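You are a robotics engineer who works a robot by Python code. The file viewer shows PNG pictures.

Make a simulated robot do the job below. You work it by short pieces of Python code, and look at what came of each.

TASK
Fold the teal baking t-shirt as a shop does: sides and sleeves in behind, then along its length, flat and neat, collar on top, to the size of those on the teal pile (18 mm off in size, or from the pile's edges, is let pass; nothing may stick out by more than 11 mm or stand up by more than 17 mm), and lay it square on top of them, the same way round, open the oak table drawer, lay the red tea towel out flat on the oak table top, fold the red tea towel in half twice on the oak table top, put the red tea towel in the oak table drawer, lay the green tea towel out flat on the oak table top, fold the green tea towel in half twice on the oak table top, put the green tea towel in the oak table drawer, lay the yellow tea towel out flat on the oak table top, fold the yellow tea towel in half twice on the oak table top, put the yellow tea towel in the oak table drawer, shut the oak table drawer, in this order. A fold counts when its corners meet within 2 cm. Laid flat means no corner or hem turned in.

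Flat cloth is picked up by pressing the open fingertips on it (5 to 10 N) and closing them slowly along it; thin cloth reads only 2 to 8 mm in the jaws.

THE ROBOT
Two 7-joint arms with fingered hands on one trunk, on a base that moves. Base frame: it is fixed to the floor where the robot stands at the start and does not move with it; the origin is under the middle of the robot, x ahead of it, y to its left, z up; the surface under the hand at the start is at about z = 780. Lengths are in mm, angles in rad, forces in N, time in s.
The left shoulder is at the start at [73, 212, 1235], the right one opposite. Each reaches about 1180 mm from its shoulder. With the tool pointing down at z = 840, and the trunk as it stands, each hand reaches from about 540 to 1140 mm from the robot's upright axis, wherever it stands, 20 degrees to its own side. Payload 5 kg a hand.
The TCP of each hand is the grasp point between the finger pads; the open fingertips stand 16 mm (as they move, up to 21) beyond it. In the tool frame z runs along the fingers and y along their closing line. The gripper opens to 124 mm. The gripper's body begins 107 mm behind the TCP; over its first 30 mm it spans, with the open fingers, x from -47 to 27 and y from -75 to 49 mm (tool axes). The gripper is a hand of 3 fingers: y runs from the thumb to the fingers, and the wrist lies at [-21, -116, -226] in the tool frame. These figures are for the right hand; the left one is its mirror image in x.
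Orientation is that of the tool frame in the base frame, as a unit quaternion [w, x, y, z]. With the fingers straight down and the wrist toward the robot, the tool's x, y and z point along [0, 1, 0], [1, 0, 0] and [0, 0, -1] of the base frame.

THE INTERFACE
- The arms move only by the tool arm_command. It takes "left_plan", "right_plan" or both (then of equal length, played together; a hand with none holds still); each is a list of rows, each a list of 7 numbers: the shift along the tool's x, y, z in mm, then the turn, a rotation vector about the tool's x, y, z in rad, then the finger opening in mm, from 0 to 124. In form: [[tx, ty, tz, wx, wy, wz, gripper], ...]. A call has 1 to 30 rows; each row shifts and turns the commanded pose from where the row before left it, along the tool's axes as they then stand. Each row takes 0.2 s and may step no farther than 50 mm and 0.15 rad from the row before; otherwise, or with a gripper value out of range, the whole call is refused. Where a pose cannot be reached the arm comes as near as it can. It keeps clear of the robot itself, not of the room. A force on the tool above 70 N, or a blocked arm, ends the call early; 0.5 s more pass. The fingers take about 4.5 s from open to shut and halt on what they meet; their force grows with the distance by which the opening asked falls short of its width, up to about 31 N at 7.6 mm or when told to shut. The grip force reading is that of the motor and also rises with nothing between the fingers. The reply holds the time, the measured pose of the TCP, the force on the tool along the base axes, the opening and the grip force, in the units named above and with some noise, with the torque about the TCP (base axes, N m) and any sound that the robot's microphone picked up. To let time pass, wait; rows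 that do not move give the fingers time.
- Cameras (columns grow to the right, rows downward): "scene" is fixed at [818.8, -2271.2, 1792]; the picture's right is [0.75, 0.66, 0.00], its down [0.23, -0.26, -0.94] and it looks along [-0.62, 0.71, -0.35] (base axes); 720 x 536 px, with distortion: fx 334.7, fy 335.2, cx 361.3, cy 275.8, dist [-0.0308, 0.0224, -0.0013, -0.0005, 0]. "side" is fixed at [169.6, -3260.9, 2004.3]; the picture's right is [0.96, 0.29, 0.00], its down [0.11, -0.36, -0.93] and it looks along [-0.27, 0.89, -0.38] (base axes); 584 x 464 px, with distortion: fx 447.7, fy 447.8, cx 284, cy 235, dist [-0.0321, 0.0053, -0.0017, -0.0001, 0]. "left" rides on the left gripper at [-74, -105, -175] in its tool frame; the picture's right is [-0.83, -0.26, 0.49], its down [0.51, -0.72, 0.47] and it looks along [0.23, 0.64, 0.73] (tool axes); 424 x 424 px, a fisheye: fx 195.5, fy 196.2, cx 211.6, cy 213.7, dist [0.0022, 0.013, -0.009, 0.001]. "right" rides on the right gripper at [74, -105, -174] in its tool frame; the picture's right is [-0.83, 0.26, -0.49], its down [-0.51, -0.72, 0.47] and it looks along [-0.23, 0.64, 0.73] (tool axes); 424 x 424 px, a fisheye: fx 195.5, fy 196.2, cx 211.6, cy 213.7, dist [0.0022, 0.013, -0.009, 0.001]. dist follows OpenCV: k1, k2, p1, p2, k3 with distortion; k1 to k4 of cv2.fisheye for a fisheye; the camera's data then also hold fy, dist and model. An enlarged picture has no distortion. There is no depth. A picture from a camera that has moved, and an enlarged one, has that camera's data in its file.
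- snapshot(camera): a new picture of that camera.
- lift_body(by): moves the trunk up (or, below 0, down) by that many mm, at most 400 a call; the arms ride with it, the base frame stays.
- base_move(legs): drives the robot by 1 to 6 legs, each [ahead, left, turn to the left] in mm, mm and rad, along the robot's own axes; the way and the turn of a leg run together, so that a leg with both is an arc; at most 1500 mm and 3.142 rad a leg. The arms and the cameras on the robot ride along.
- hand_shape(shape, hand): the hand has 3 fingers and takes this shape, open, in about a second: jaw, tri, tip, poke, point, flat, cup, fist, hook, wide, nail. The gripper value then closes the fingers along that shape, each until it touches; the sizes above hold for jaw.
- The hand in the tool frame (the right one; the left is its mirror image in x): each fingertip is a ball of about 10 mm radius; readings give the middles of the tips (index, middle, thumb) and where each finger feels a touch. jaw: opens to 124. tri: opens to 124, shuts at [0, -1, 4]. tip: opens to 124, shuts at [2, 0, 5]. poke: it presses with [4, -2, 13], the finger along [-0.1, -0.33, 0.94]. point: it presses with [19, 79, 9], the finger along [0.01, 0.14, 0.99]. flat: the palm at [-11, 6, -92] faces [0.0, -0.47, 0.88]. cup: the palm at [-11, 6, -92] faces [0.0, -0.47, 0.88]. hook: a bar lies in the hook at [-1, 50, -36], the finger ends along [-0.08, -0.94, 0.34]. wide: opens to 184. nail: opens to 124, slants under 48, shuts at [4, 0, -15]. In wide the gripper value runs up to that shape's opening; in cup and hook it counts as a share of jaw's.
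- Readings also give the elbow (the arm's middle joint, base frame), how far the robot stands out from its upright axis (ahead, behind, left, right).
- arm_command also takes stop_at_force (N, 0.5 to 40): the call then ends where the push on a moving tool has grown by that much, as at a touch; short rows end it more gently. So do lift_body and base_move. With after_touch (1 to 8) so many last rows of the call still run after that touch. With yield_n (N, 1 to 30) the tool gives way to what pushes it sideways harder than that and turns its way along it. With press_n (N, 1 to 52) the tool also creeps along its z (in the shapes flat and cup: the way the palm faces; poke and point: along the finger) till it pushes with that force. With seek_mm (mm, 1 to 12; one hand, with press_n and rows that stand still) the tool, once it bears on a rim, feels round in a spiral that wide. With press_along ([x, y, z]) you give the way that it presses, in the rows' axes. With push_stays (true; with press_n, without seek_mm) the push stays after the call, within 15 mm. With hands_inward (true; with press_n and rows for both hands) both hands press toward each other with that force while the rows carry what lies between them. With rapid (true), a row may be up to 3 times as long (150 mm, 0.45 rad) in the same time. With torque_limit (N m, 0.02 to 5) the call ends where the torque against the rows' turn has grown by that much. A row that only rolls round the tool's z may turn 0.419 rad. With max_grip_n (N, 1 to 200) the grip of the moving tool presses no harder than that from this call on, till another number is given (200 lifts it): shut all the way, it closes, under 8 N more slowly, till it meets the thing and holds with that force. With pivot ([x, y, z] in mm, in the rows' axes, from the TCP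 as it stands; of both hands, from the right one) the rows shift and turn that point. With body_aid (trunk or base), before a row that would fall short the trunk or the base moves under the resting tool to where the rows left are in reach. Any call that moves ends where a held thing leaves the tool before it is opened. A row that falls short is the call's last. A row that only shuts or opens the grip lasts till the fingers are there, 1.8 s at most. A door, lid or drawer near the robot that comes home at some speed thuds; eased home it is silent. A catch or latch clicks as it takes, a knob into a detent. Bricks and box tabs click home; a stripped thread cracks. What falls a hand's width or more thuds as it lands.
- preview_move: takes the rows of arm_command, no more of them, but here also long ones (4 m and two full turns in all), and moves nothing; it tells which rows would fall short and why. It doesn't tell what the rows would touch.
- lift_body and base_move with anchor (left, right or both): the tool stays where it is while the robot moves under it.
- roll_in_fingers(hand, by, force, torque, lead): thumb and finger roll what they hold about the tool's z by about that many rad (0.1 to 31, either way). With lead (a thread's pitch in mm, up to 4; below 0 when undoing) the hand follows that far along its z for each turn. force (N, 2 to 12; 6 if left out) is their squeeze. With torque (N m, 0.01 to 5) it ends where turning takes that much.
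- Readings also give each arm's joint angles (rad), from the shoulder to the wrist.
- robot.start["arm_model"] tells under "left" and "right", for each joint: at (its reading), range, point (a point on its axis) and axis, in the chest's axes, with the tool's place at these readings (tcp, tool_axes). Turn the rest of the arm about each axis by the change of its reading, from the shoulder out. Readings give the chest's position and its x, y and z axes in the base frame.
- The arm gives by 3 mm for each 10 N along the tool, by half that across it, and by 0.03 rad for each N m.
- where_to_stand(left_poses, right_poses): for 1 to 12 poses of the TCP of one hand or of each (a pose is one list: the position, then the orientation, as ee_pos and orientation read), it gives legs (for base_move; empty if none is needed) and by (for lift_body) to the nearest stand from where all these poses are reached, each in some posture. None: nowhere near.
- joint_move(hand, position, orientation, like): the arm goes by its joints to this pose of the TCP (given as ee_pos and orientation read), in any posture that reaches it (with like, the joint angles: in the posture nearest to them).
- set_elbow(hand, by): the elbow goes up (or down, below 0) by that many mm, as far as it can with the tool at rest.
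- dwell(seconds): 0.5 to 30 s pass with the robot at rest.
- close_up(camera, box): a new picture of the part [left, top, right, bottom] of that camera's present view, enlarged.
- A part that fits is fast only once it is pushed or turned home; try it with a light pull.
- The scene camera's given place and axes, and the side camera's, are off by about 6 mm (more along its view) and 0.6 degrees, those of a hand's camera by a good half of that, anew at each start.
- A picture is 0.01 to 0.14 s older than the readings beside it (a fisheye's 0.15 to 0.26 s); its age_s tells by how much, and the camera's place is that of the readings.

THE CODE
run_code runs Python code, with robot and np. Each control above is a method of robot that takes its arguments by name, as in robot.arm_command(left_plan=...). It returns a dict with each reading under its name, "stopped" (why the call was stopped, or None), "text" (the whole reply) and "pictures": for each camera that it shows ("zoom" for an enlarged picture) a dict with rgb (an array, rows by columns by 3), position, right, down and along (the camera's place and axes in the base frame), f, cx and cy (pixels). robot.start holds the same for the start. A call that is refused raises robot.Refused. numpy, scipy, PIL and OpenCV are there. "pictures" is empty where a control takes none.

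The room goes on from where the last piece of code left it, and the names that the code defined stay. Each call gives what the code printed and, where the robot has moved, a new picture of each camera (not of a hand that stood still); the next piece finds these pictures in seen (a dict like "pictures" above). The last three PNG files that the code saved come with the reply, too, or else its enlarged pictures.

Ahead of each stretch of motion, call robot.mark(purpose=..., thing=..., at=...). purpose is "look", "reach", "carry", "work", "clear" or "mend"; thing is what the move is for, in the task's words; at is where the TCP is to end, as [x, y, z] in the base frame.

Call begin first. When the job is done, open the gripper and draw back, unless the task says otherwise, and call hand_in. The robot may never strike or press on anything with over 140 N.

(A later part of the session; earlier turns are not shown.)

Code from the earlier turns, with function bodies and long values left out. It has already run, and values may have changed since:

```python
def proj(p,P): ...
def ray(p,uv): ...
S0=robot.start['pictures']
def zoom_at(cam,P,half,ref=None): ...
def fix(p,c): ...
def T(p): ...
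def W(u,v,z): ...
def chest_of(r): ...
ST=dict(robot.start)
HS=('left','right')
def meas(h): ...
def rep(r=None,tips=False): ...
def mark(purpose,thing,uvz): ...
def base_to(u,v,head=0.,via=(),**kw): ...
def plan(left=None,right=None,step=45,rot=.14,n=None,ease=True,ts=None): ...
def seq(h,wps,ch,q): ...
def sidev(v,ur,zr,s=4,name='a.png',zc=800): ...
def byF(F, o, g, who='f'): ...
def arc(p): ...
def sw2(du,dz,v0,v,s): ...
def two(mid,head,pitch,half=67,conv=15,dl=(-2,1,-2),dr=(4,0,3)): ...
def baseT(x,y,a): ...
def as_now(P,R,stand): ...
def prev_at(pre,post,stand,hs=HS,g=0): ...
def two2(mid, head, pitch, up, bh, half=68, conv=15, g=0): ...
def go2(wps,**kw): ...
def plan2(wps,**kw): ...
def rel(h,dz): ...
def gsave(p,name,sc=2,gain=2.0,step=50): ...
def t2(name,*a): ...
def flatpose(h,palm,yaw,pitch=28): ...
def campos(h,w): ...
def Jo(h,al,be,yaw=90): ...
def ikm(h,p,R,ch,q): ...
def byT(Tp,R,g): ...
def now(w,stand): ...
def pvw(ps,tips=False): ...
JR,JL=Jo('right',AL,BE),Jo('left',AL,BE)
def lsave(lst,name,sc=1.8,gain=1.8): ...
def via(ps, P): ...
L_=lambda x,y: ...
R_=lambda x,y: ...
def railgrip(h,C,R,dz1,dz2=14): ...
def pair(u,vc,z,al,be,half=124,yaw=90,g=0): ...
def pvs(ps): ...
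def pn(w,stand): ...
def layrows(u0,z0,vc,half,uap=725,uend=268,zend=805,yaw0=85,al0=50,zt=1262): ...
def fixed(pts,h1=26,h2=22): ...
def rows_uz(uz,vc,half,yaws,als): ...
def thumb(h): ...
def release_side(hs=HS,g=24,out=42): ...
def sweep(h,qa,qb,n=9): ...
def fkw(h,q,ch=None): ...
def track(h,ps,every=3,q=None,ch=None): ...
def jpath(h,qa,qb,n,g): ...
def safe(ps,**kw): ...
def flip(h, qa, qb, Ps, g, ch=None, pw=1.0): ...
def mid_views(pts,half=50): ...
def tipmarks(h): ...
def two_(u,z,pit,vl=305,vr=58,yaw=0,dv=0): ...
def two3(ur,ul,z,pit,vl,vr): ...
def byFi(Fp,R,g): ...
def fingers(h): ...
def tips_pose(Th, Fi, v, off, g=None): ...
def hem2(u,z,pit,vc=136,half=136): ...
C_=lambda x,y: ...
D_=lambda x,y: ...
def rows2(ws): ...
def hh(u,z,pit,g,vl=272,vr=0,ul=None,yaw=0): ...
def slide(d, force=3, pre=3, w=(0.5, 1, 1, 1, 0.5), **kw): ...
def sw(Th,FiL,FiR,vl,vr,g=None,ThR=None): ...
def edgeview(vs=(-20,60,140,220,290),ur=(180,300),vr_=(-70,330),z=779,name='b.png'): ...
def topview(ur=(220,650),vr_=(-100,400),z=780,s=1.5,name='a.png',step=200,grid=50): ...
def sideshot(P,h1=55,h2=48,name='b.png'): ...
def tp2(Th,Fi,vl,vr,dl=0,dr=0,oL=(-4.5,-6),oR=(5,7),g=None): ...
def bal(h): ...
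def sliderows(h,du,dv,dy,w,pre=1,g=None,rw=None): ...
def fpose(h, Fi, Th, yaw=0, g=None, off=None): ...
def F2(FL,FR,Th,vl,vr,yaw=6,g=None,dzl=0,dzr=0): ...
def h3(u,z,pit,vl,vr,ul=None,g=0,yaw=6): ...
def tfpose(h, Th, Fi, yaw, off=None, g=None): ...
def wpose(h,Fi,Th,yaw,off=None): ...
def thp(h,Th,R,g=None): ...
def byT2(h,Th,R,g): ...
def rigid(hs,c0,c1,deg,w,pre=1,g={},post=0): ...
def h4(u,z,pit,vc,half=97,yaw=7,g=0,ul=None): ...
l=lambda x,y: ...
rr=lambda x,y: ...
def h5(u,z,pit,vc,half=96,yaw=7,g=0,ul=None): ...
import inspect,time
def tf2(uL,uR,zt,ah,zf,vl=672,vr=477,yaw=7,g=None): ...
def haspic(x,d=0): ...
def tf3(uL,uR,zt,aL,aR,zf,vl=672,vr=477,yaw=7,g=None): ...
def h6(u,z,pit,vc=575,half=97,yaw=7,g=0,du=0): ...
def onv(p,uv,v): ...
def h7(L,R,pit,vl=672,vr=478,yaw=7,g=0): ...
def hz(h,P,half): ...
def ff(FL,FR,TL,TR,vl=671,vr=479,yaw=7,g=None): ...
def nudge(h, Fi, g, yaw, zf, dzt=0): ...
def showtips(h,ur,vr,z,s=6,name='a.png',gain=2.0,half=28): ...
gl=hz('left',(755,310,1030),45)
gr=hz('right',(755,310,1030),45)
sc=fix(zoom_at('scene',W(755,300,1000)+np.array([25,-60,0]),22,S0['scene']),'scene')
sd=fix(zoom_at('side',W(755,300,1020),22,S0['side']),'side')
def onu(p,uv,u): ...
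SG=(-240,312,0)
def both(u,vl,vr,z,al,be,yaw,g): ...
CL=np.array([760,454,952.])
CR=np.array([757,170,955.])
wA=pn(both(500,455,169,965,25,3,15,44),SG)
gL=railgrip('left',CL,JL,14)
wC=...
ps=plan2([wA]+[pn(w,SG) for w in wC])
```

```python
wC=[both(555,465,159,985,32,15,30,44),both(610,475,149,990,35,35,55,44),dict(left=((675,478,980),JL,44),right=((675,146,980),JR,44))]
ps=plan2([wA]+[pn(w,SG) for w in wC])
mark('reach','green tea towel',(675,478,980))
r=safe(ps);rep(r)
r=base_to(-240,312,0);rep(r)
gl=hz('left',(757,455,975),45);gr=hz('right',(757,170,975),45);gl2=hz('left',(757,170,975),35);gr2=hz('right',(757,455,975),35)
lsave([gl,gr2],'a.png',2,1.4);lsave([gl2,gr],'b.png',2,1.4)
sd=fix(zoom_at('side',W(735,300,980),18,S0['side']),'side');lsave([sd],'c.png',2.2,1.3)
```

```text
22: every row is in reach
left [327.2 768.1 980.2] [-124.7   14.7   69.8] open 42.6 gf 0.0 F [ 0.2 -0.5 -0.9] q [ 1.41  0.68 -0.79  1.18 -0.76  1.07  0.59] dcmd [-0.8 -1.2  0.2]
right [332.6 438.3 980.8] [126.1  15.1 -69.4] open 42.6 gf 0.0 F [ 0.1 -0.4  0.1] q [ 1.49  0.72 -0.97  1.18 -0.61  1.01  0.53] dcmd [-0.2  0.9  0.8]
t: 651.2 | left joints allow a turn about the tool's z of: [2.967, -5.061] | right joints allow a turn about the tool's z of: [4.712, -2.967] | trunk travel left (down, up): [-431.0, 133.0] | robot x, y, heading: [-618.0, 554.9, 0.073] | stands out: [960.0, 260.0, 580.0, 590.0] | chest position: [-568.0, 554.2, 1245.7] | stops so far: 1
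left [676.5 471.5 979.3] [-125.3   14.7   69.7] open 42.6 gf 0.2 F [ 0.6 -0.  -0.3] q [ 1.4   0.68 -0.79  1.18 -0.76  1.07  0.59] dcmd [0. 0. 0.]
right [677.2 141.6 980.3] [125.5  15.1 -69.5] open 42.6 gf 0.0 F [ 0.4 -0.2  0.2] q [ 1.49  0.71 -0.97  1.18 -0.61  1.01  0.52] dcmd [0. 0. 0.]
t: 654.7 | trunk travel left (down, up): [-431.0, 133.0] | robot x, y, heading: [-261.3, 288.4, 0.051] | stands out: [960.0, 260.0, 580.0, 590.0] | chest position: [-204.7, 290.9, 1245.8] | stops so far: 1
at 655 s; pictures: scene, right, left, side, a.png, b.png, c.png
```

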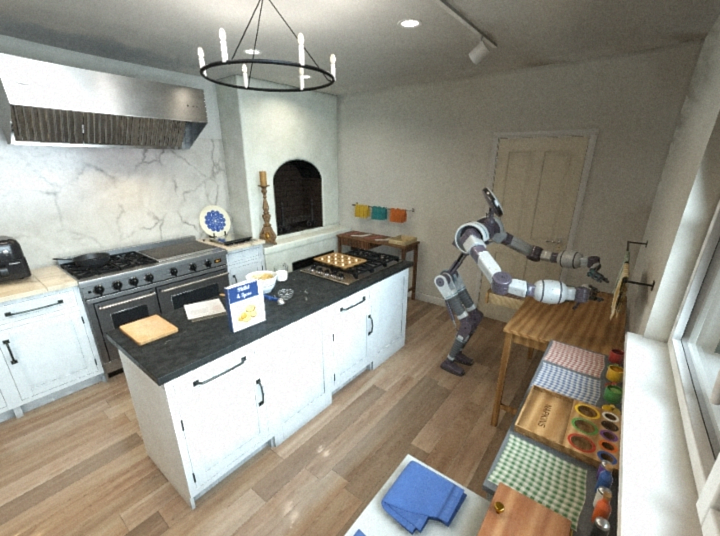

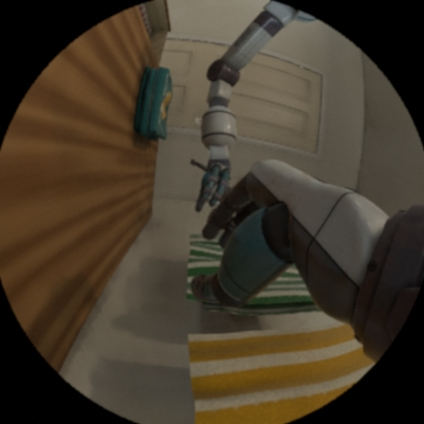

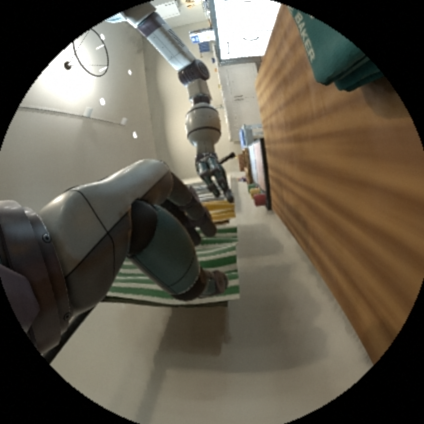

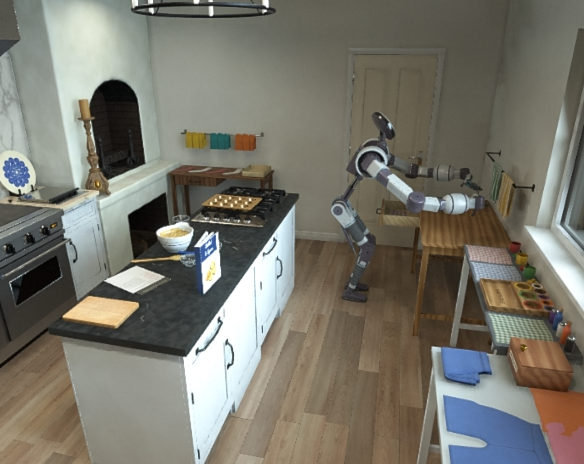

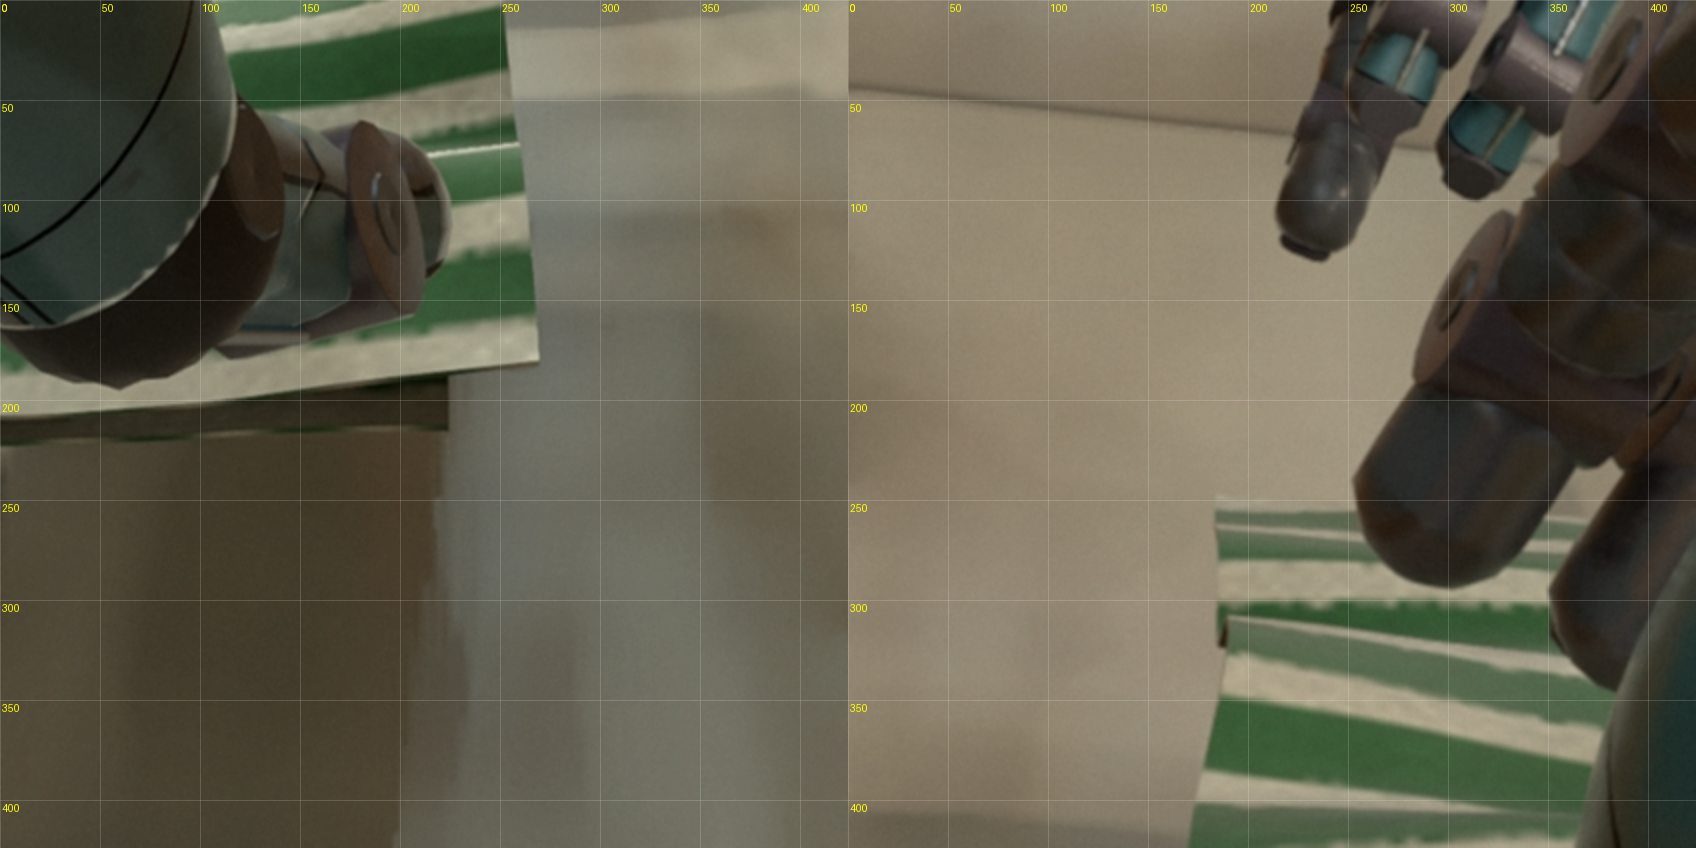

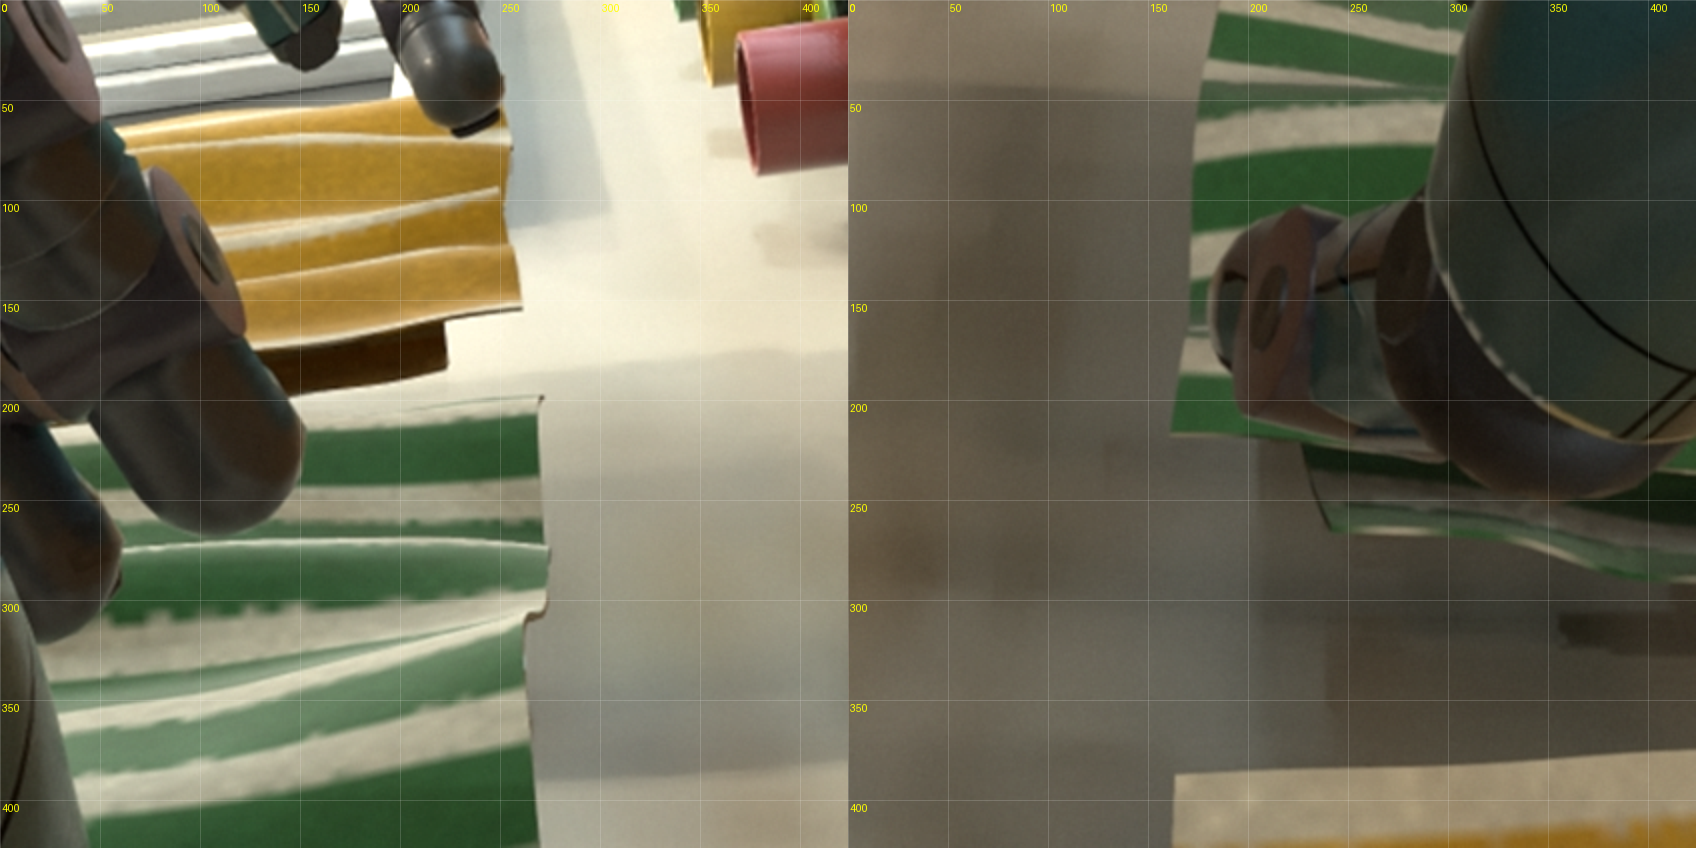

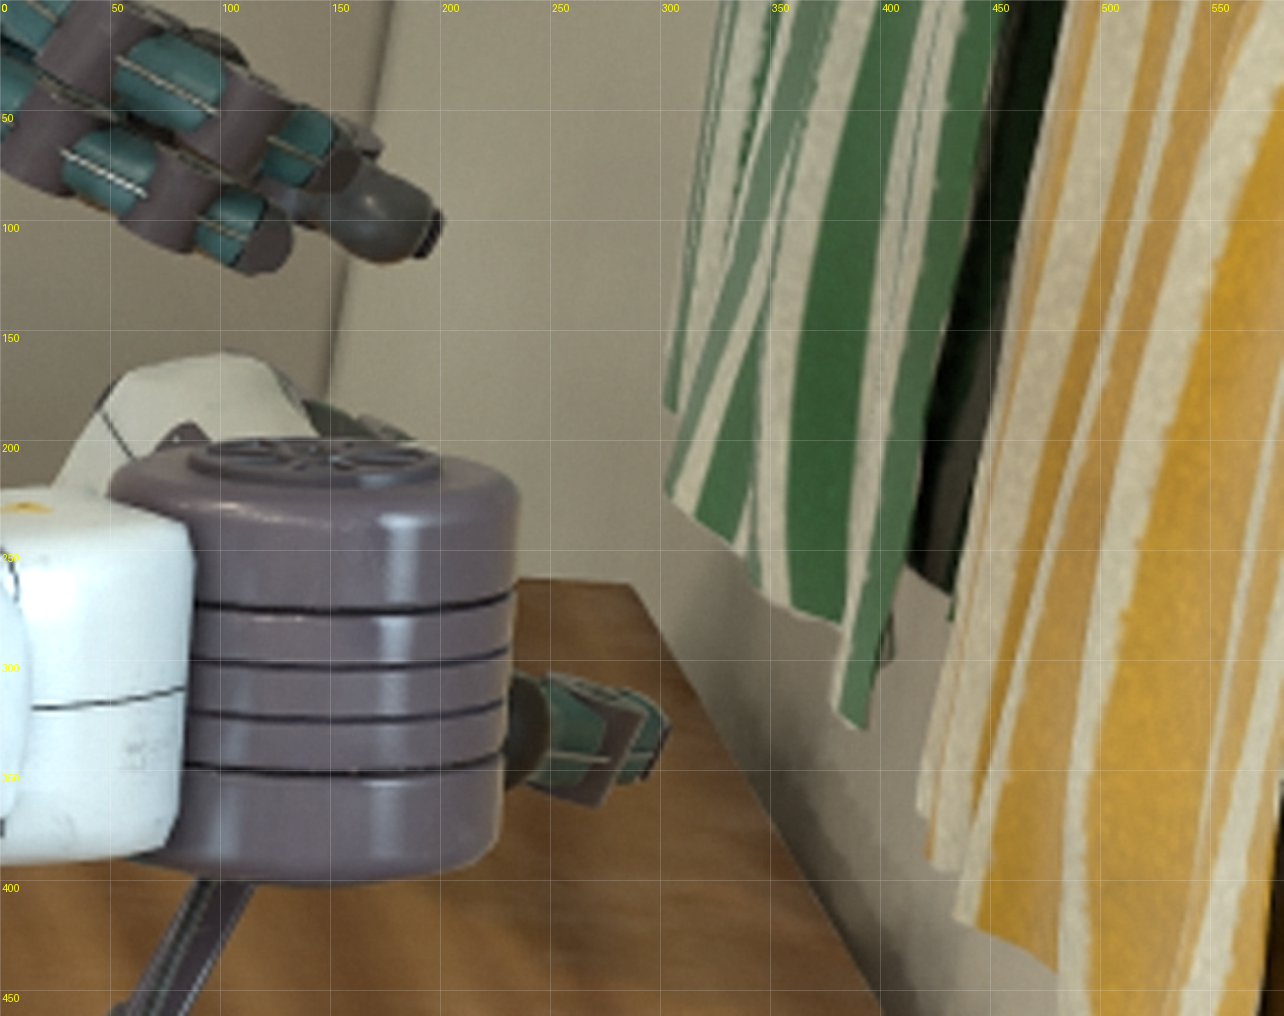

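```python
t2('L front',(gl,(269,181)),(gr2,(183,248)));t2('R front',(gl2,(271,198)),(gr,(161,217)));t2('R front sd',(sd,(393,331)),(gr,(161,217)));t2('R front sd l',(sd,(393,331)),(gl2,(271,198)))
t2('R back',(sd,(432,282)),(gr,(240,265)));t2('Y left',(gl2,(261,154)),(gr,(163,387)))
for v in (450,455,460): print('L',onv(gl,(269,181),v).round(),'back',onv(gl,(224,215),v).round())
for v in (165,170): print('R',onv(gr,(161,217),v).round(),'back',onv(gr,(240,265),v).round())
print(thumb('left').round(),thumb('right').round(),fingers('left').round(),fingers('right').round())
print('thumbs by side',onv(sd,(176,97),497).round(),onv(sd,(282,333),117).round(), T(gl['position']).round(),T(gr['position']).round())
```

```text
L front [771.4 442.  958.1] [6.6, 6.6]
R front [757.6 159.4 951.9] [7.4, 7.4]
R front sd [754.2 156.1 959.4] [0.3, 0.3]
R front sd l [755.8 173.7 949.2] [5.5, 5.5]
R back [766.5 150.6 987. ] [0.5, 0.5]
Y left [754.5  97.7 954.6] [7.5, 7.5]
L [765. 450. 951.] back [779. 450. 969.]
L [761. 455. 951.] back [774. 455. 969.]
L [756. 460. 951.] back [770. 460. 968.]
R [762. 165. 960.] back [781. 165. 989.]
R [767. 170. 960.] back [786. 170. 990.]
[698. 495. 970.] [698. 119. 970.] [664. 443. 989.] [665. 170. 990.]
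thumbs by side [703. 497. 978.] [696. 117. 967.] [580. 666. 944.] [579. -44. 949.]
at 655 s; pictures: none, as the robot has not moved
```

```python
OT={'left':np.array([-4.5,3,-6.]),'right':np.array([3,-2,5.])}
def tr(p,h): q=dict(p);q['position']=np.asarray(p['position'])-W(*OT[h]);return q
t2('L front',(tr(gl,'left'),(269,181)),(tr(gr2,'right'),(183,248)));t2('R front',(tr(gl2,'left'),(271,198)),(tr(gr,'right'),(161,217)));t2('R front sd',(sd,(393,331)),(tr(gr,'right'),(161,217)))
t2('Y left',(tr(gl2,'left'),(261,154)),(tr(gr,'right'),(163,387)))
for u in(755,760,765): print(u,'L told',onu(gl,(269,181),u).round(),'R told',onu(gr,(161,217),u).round())
a=hz('left',(765,455,965),16);b=hz('right',(760,160,975),16);lsave([a,b],'a.png',2,2)
```

```text
L front [769.3 447.1 958.5] [1.3, 1.3]
R front [758.8 166.4 952.5] [2.1, 2.1]
R front sd [756.9 165.4 955.6] [1.3, 1.3]
Y left [756.6 103.9 955.2] [2.2, 2.2]
755 L told [755. 462. 951.] R told [755. 157. 959.]
760 L told [760. 456. 951.] R told [760. 162. 960.]
765 L told [765. 450. 951.] R told [765. 168. 960.]
at 655 s; pictures: a.png
```

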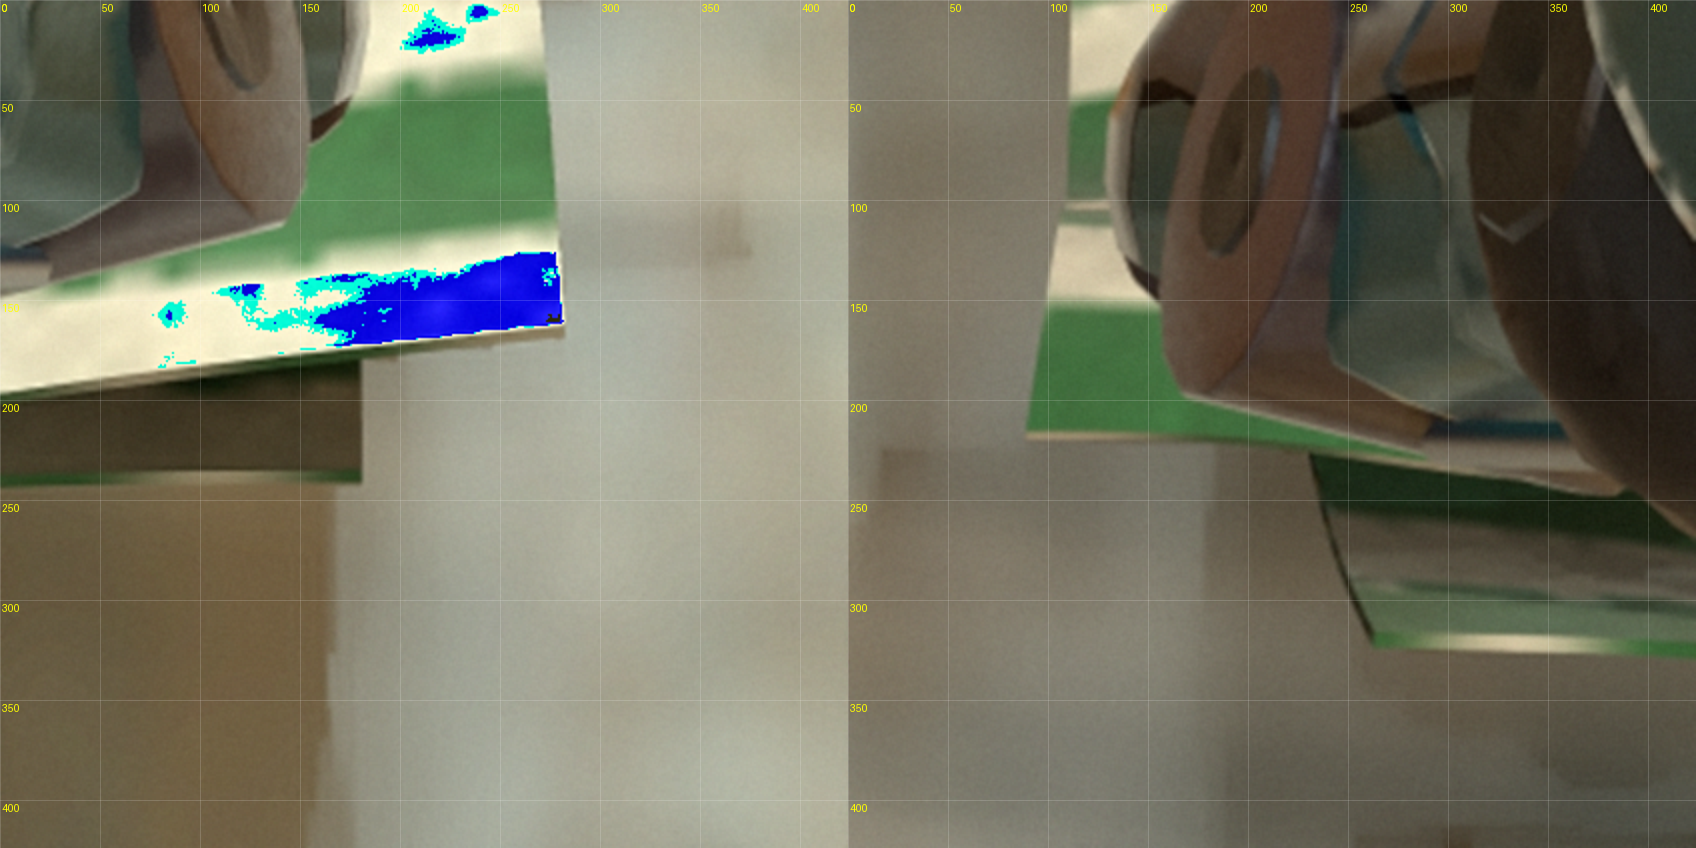

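```python
CL=np.array([765,450,951.]);CR=np.array([761,163,960.])
def rg2(h,C,R,dz1,g=54):
    s=1 if h=='right' else -1
    return [byT(C+[-22,-32*s,dz1+3],R,g-4),byT(C+[9,-23*s,dz1],R,g),byT(C+[20,-4*s,dz1],R,g),byT(C+[19,14*s,dz1],R,g)]
ps=plan(left=rg2('left',CL,JL,6),right=rg2('right',CR,JR,12),n=11)
mark('reach','green tea towel',T(ps['left'][-1][0]))
r=safe(ps);rep(r);print(thumb('left').round(),thumb('right').round())
a=hz('left',(770,440,970),45);b=hz('right',(770,175,975),45);lsave([a,b],'a.png',2,1.7)
sd=fix(zoom_at('side',W(755,300,980),14,S0['side']),'side');lsave([sd],'c.png',2.2,1.3)
```

```text
11: every row is in reach
left [760.6 410.4 967.8] [-125.5   15.2   69.6] open 53.0 gf 0.0 F [ 0.3 -0.3 -0.7] q [ 1.56  0.44 -0.83  0.78 -0.79  1.16  0.49] dcmd [-0.8  0.6  0.3]
right [757.3 203.7 982.6] [125.2  15.2 -69.6] open 52.6 gf 0.2 F [ 0.5 -0.7  0.1] q [ 1.61  0.48 -0.99  0.84 -0.65  1.09  0.48] dcmd [-0.1  0.5  0.1]
t: 657.4 | left joints allow a turn about the tool's z of: [2.967, -5.934] | right joints allow a turn about the tool's z of: [6.109, -3.142] | trunk travel left (down, up): [-431.0, 133.0] | robot x, y, heading: [-261.2, 288.4, 0.051] | stands out: [1050.0, 260.0, 480.0, 490.0] | chest position: [-205.2, 291.3, 1245.9] | stops so far: 1
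[785. 438. 956.] [780. 176. 972.]
at 658 s; pictures: scene, right, left, side, a.png, c.png
```

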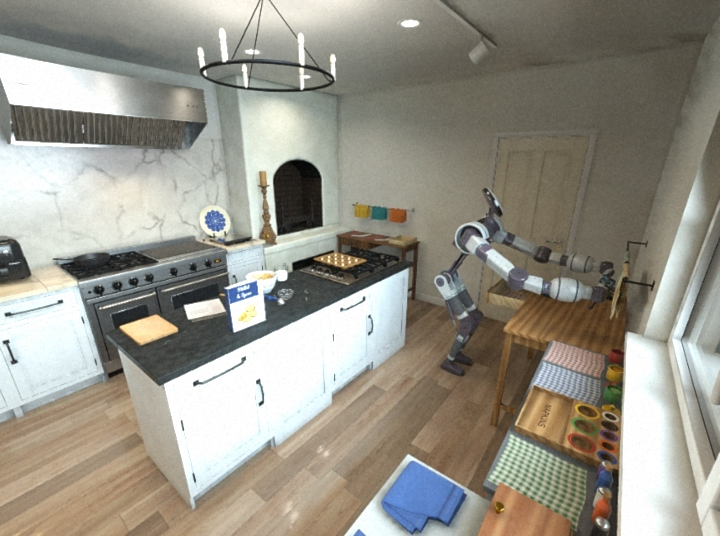

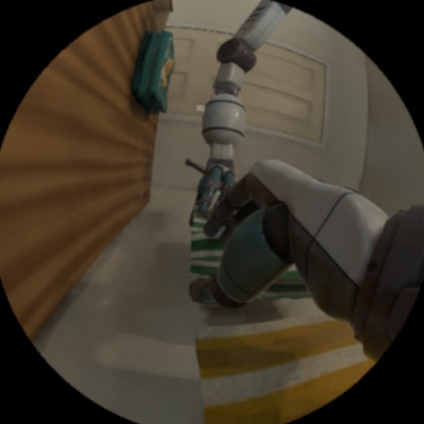

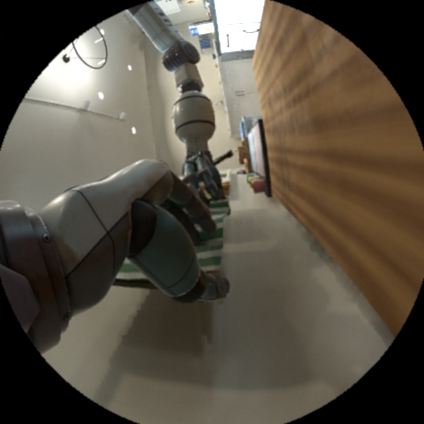

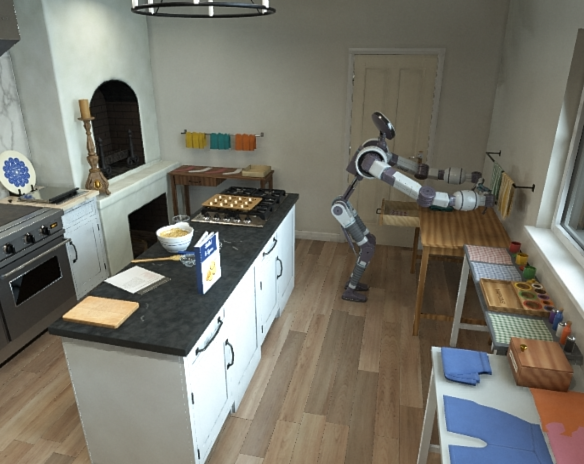

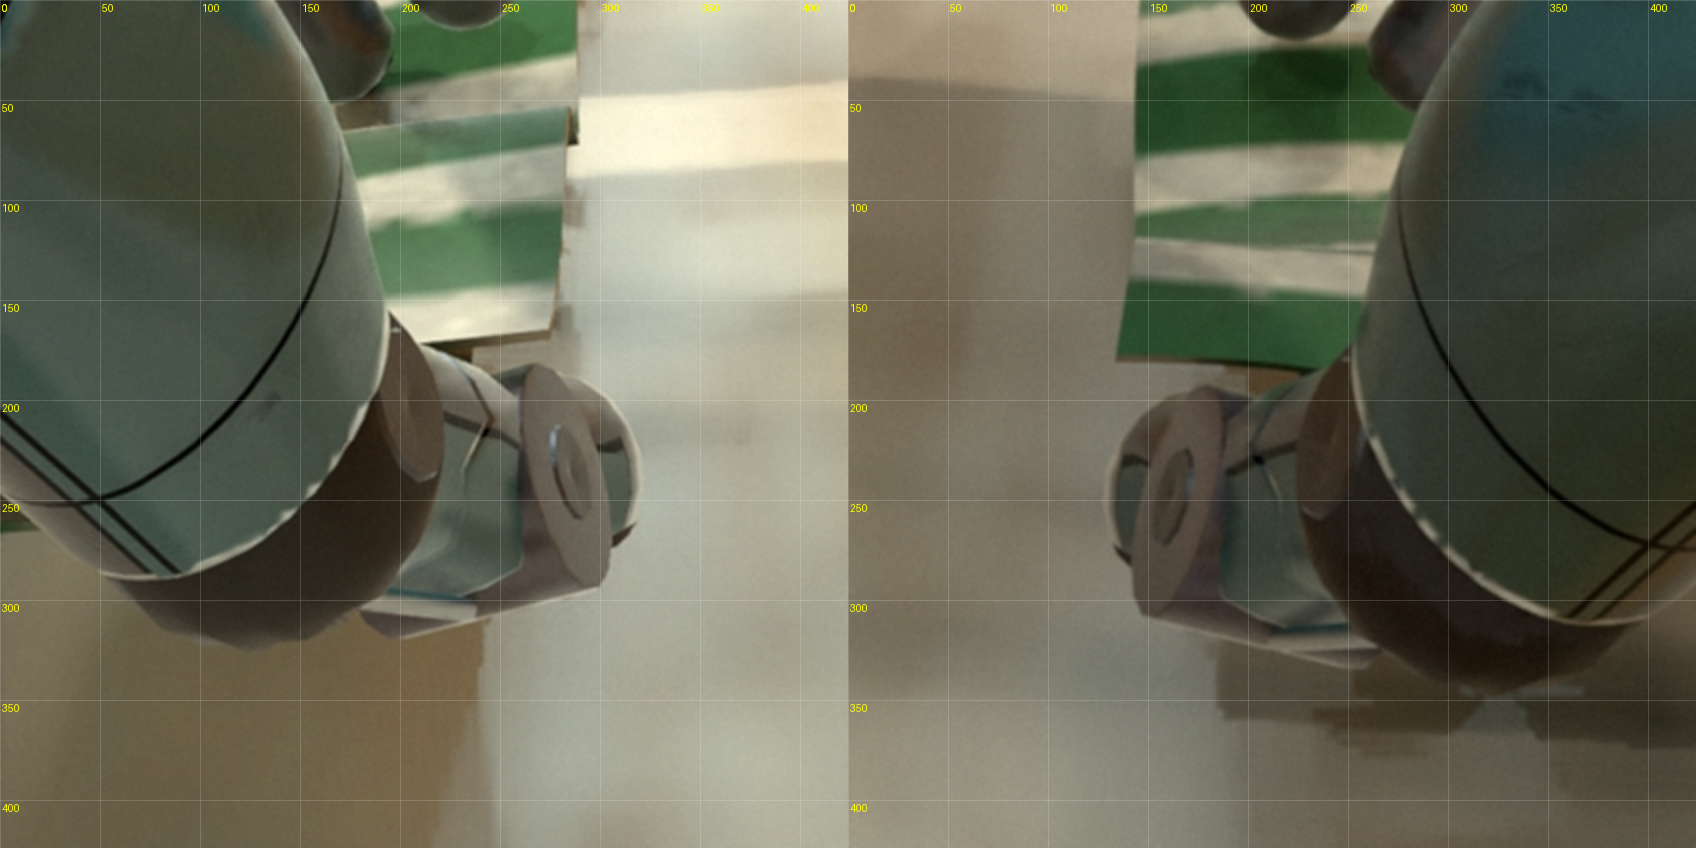

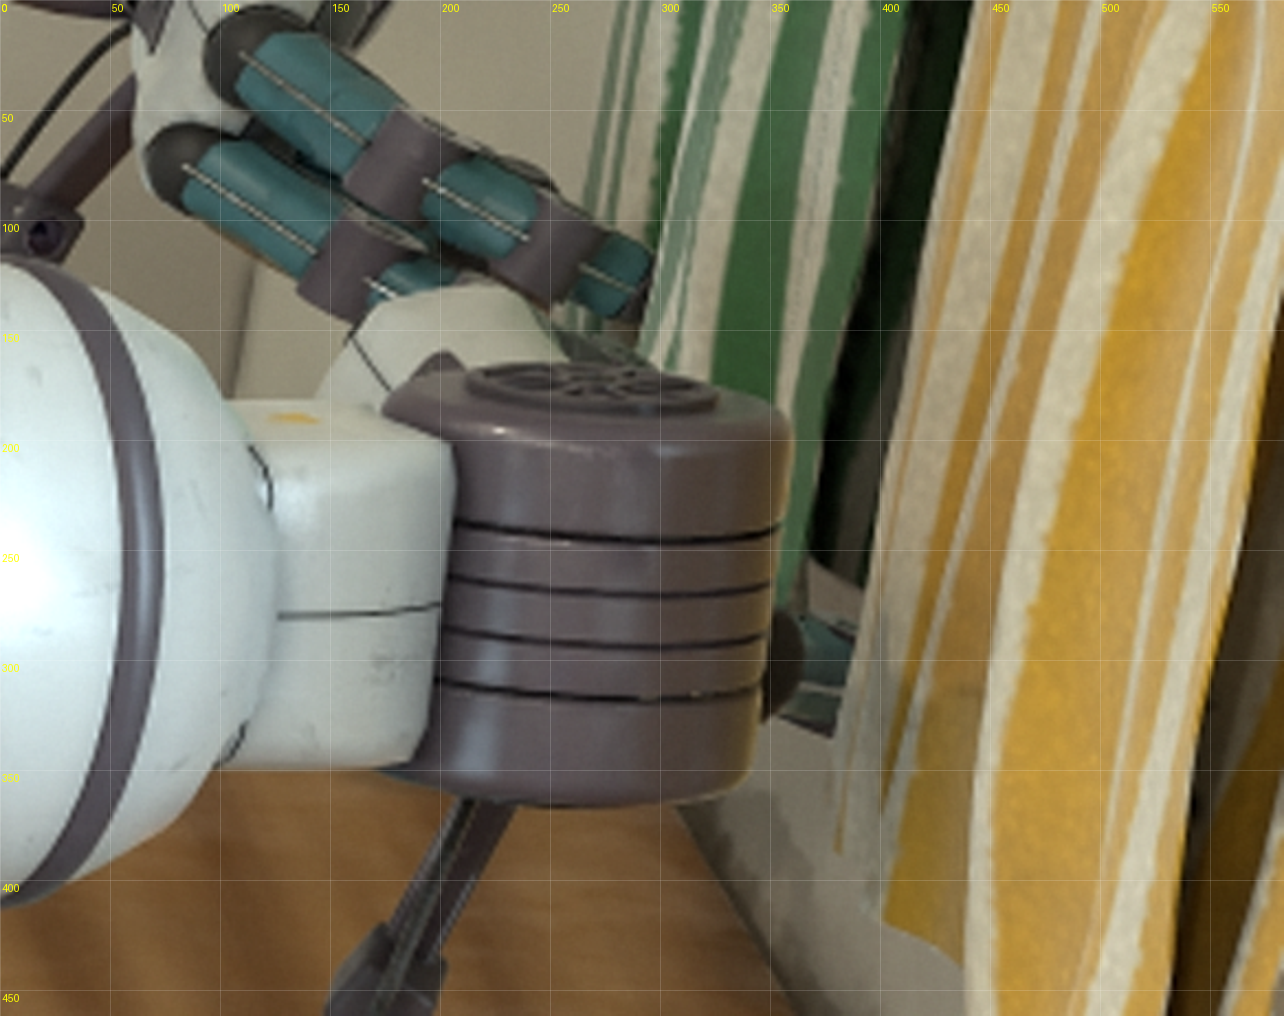

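```python
for u in(760,765,770,775): print(u,'L front',onu(a,(275,165),u).round(),'back',onu(a,(236,175),u+10).round(),'R',onu(b,(134,180),u).round())
p,R=meas('left');print('thumb px',proj(a,W(*thumb('left'))).round(),proj(b,W(*thumb('right'))).round(),[T(p+R@np.array(t)).round() for t in ST['left_fingertips']])
a2=hz('left',(770,445,965),20);a3=hz('right',(770,440,965),14);lsave([a2,a3],'a.png',2,1.9)
sc=fix(zoom_at('scene',W(765,440,965)+np.array([25,-60,0]),9,S0['scene']),'scene');lsave([sc],'b.png',2,1.5)
```

```text
760 L front [760. 450. 953.] back [770. 437. 964.] R [760. 170. 960.]
765 L front [765. 442. 954.] back [775. 429. 966.] R [765. 177. 960.]
770 L front [770. 434. 955.] back [780. 421. 967.] R [770. 184. 961.]
775 L front [775. 426. 956.] back [785. 413. 969.] R [775. 192. 961.]
thumb px [276. 226.] [175. 242.] [array([741., 380., 968.]), array([750., 378., 990.]), array([785., 438., 956.])]
at 659 s; pictures: a.png, b.png
```

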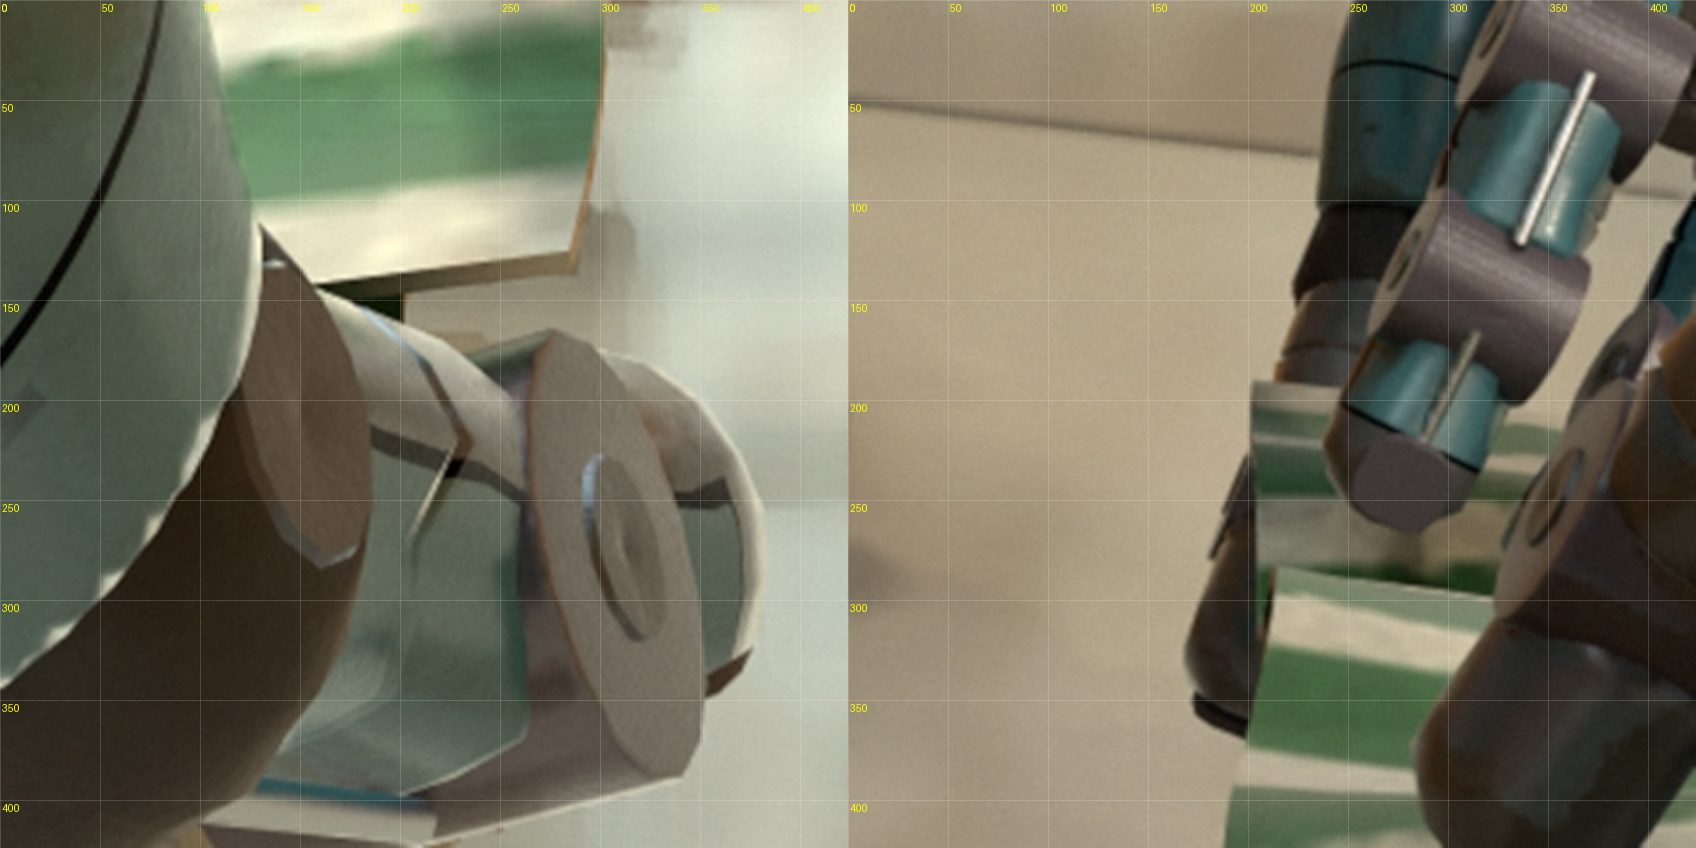

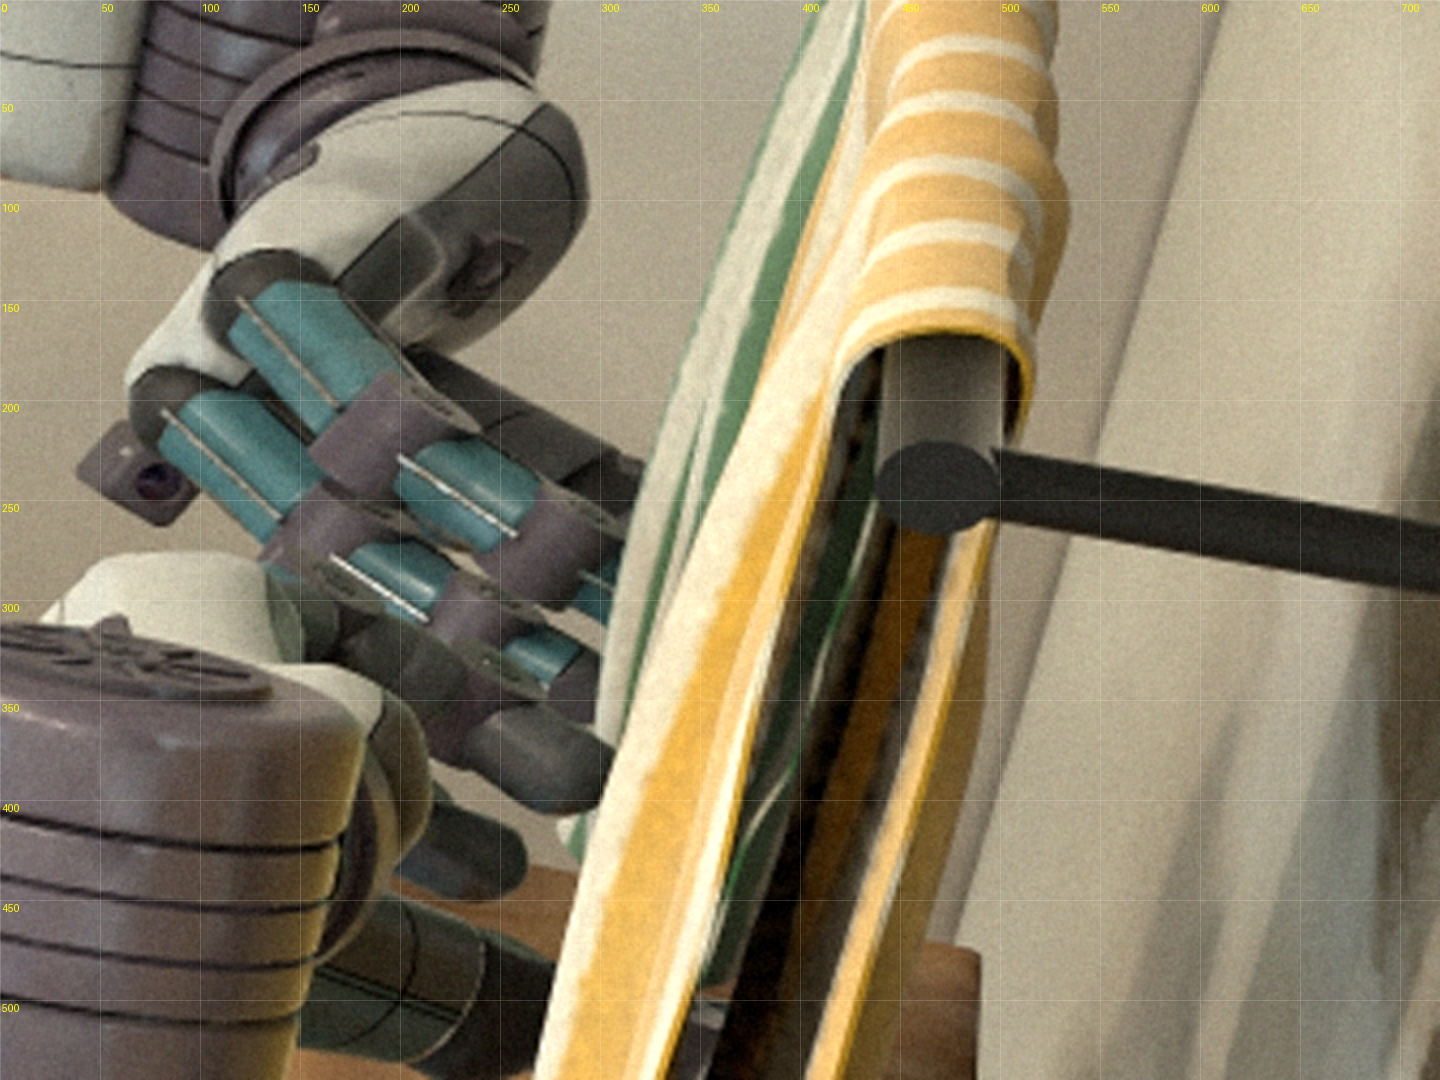

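```python
wl=[byT((776,436,959),JL,52),byT((760,434,960.5),JL,46),byT((746,433,970),JL,30)]
wr=[byT((771,178,973),JR,52),byT((757,179,975),JR,46),byT((744,179,979),JR,30)]
ps=plan(left=wl,right=wr,n=8)
r=safe(ps);rep(r);print(thumb('left').round(),thumb('right').round())
a=hz('left',(745,432,970),30);b=hz('right',(745,180,978),30);lsave([a,b],'a.png',2,1.7)
a3=hz('right',(745,432,970),16);b3=hz('left',(745,180,978),16);lsave([a3,b3],'b.png',2,1.7)
```

```text
8: every row is in reach
left [730.1 416.3 977.6] [-125.5   15.1   69.8] open 31.7 gf 0.0 F [ 0.6 -0.3 -0.6] q [ 1.5   0.52 -0.83  0.97 -0.79  1.1   0.56] dcmd [-0.   0.1  0.2]
right [728.2 195.6 986.4] [125.2  15.2 -69.6] open 31.7 gf 0.0 F [ 0.6 -0.4  0.3] q [ 1.56  0.56 -0.99  1.   -0.65  1.03  0.52] dcmd [ 0.1 -0.2 -0. ]
t: 661.2 | left joints allow a turn about the tool's z of: [2.967, -6.283] | right joints allow a turn about the tool's z of: [6.283, -2.967] | trunk travel left (down, up): [-431.0, 133.0] | robot x, y, heading: [-261.2, 288.4, 0.051] | stands out: [1010.0, 260.0, 520.0, 530.0] | chest position: [-205.2, 291.3, 1245.9] | stops so far: 1
[747. 435. 969.] [745. 178. 979.]
at 662 s; pictures: scene, right, left, side, a.png, b.png
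```

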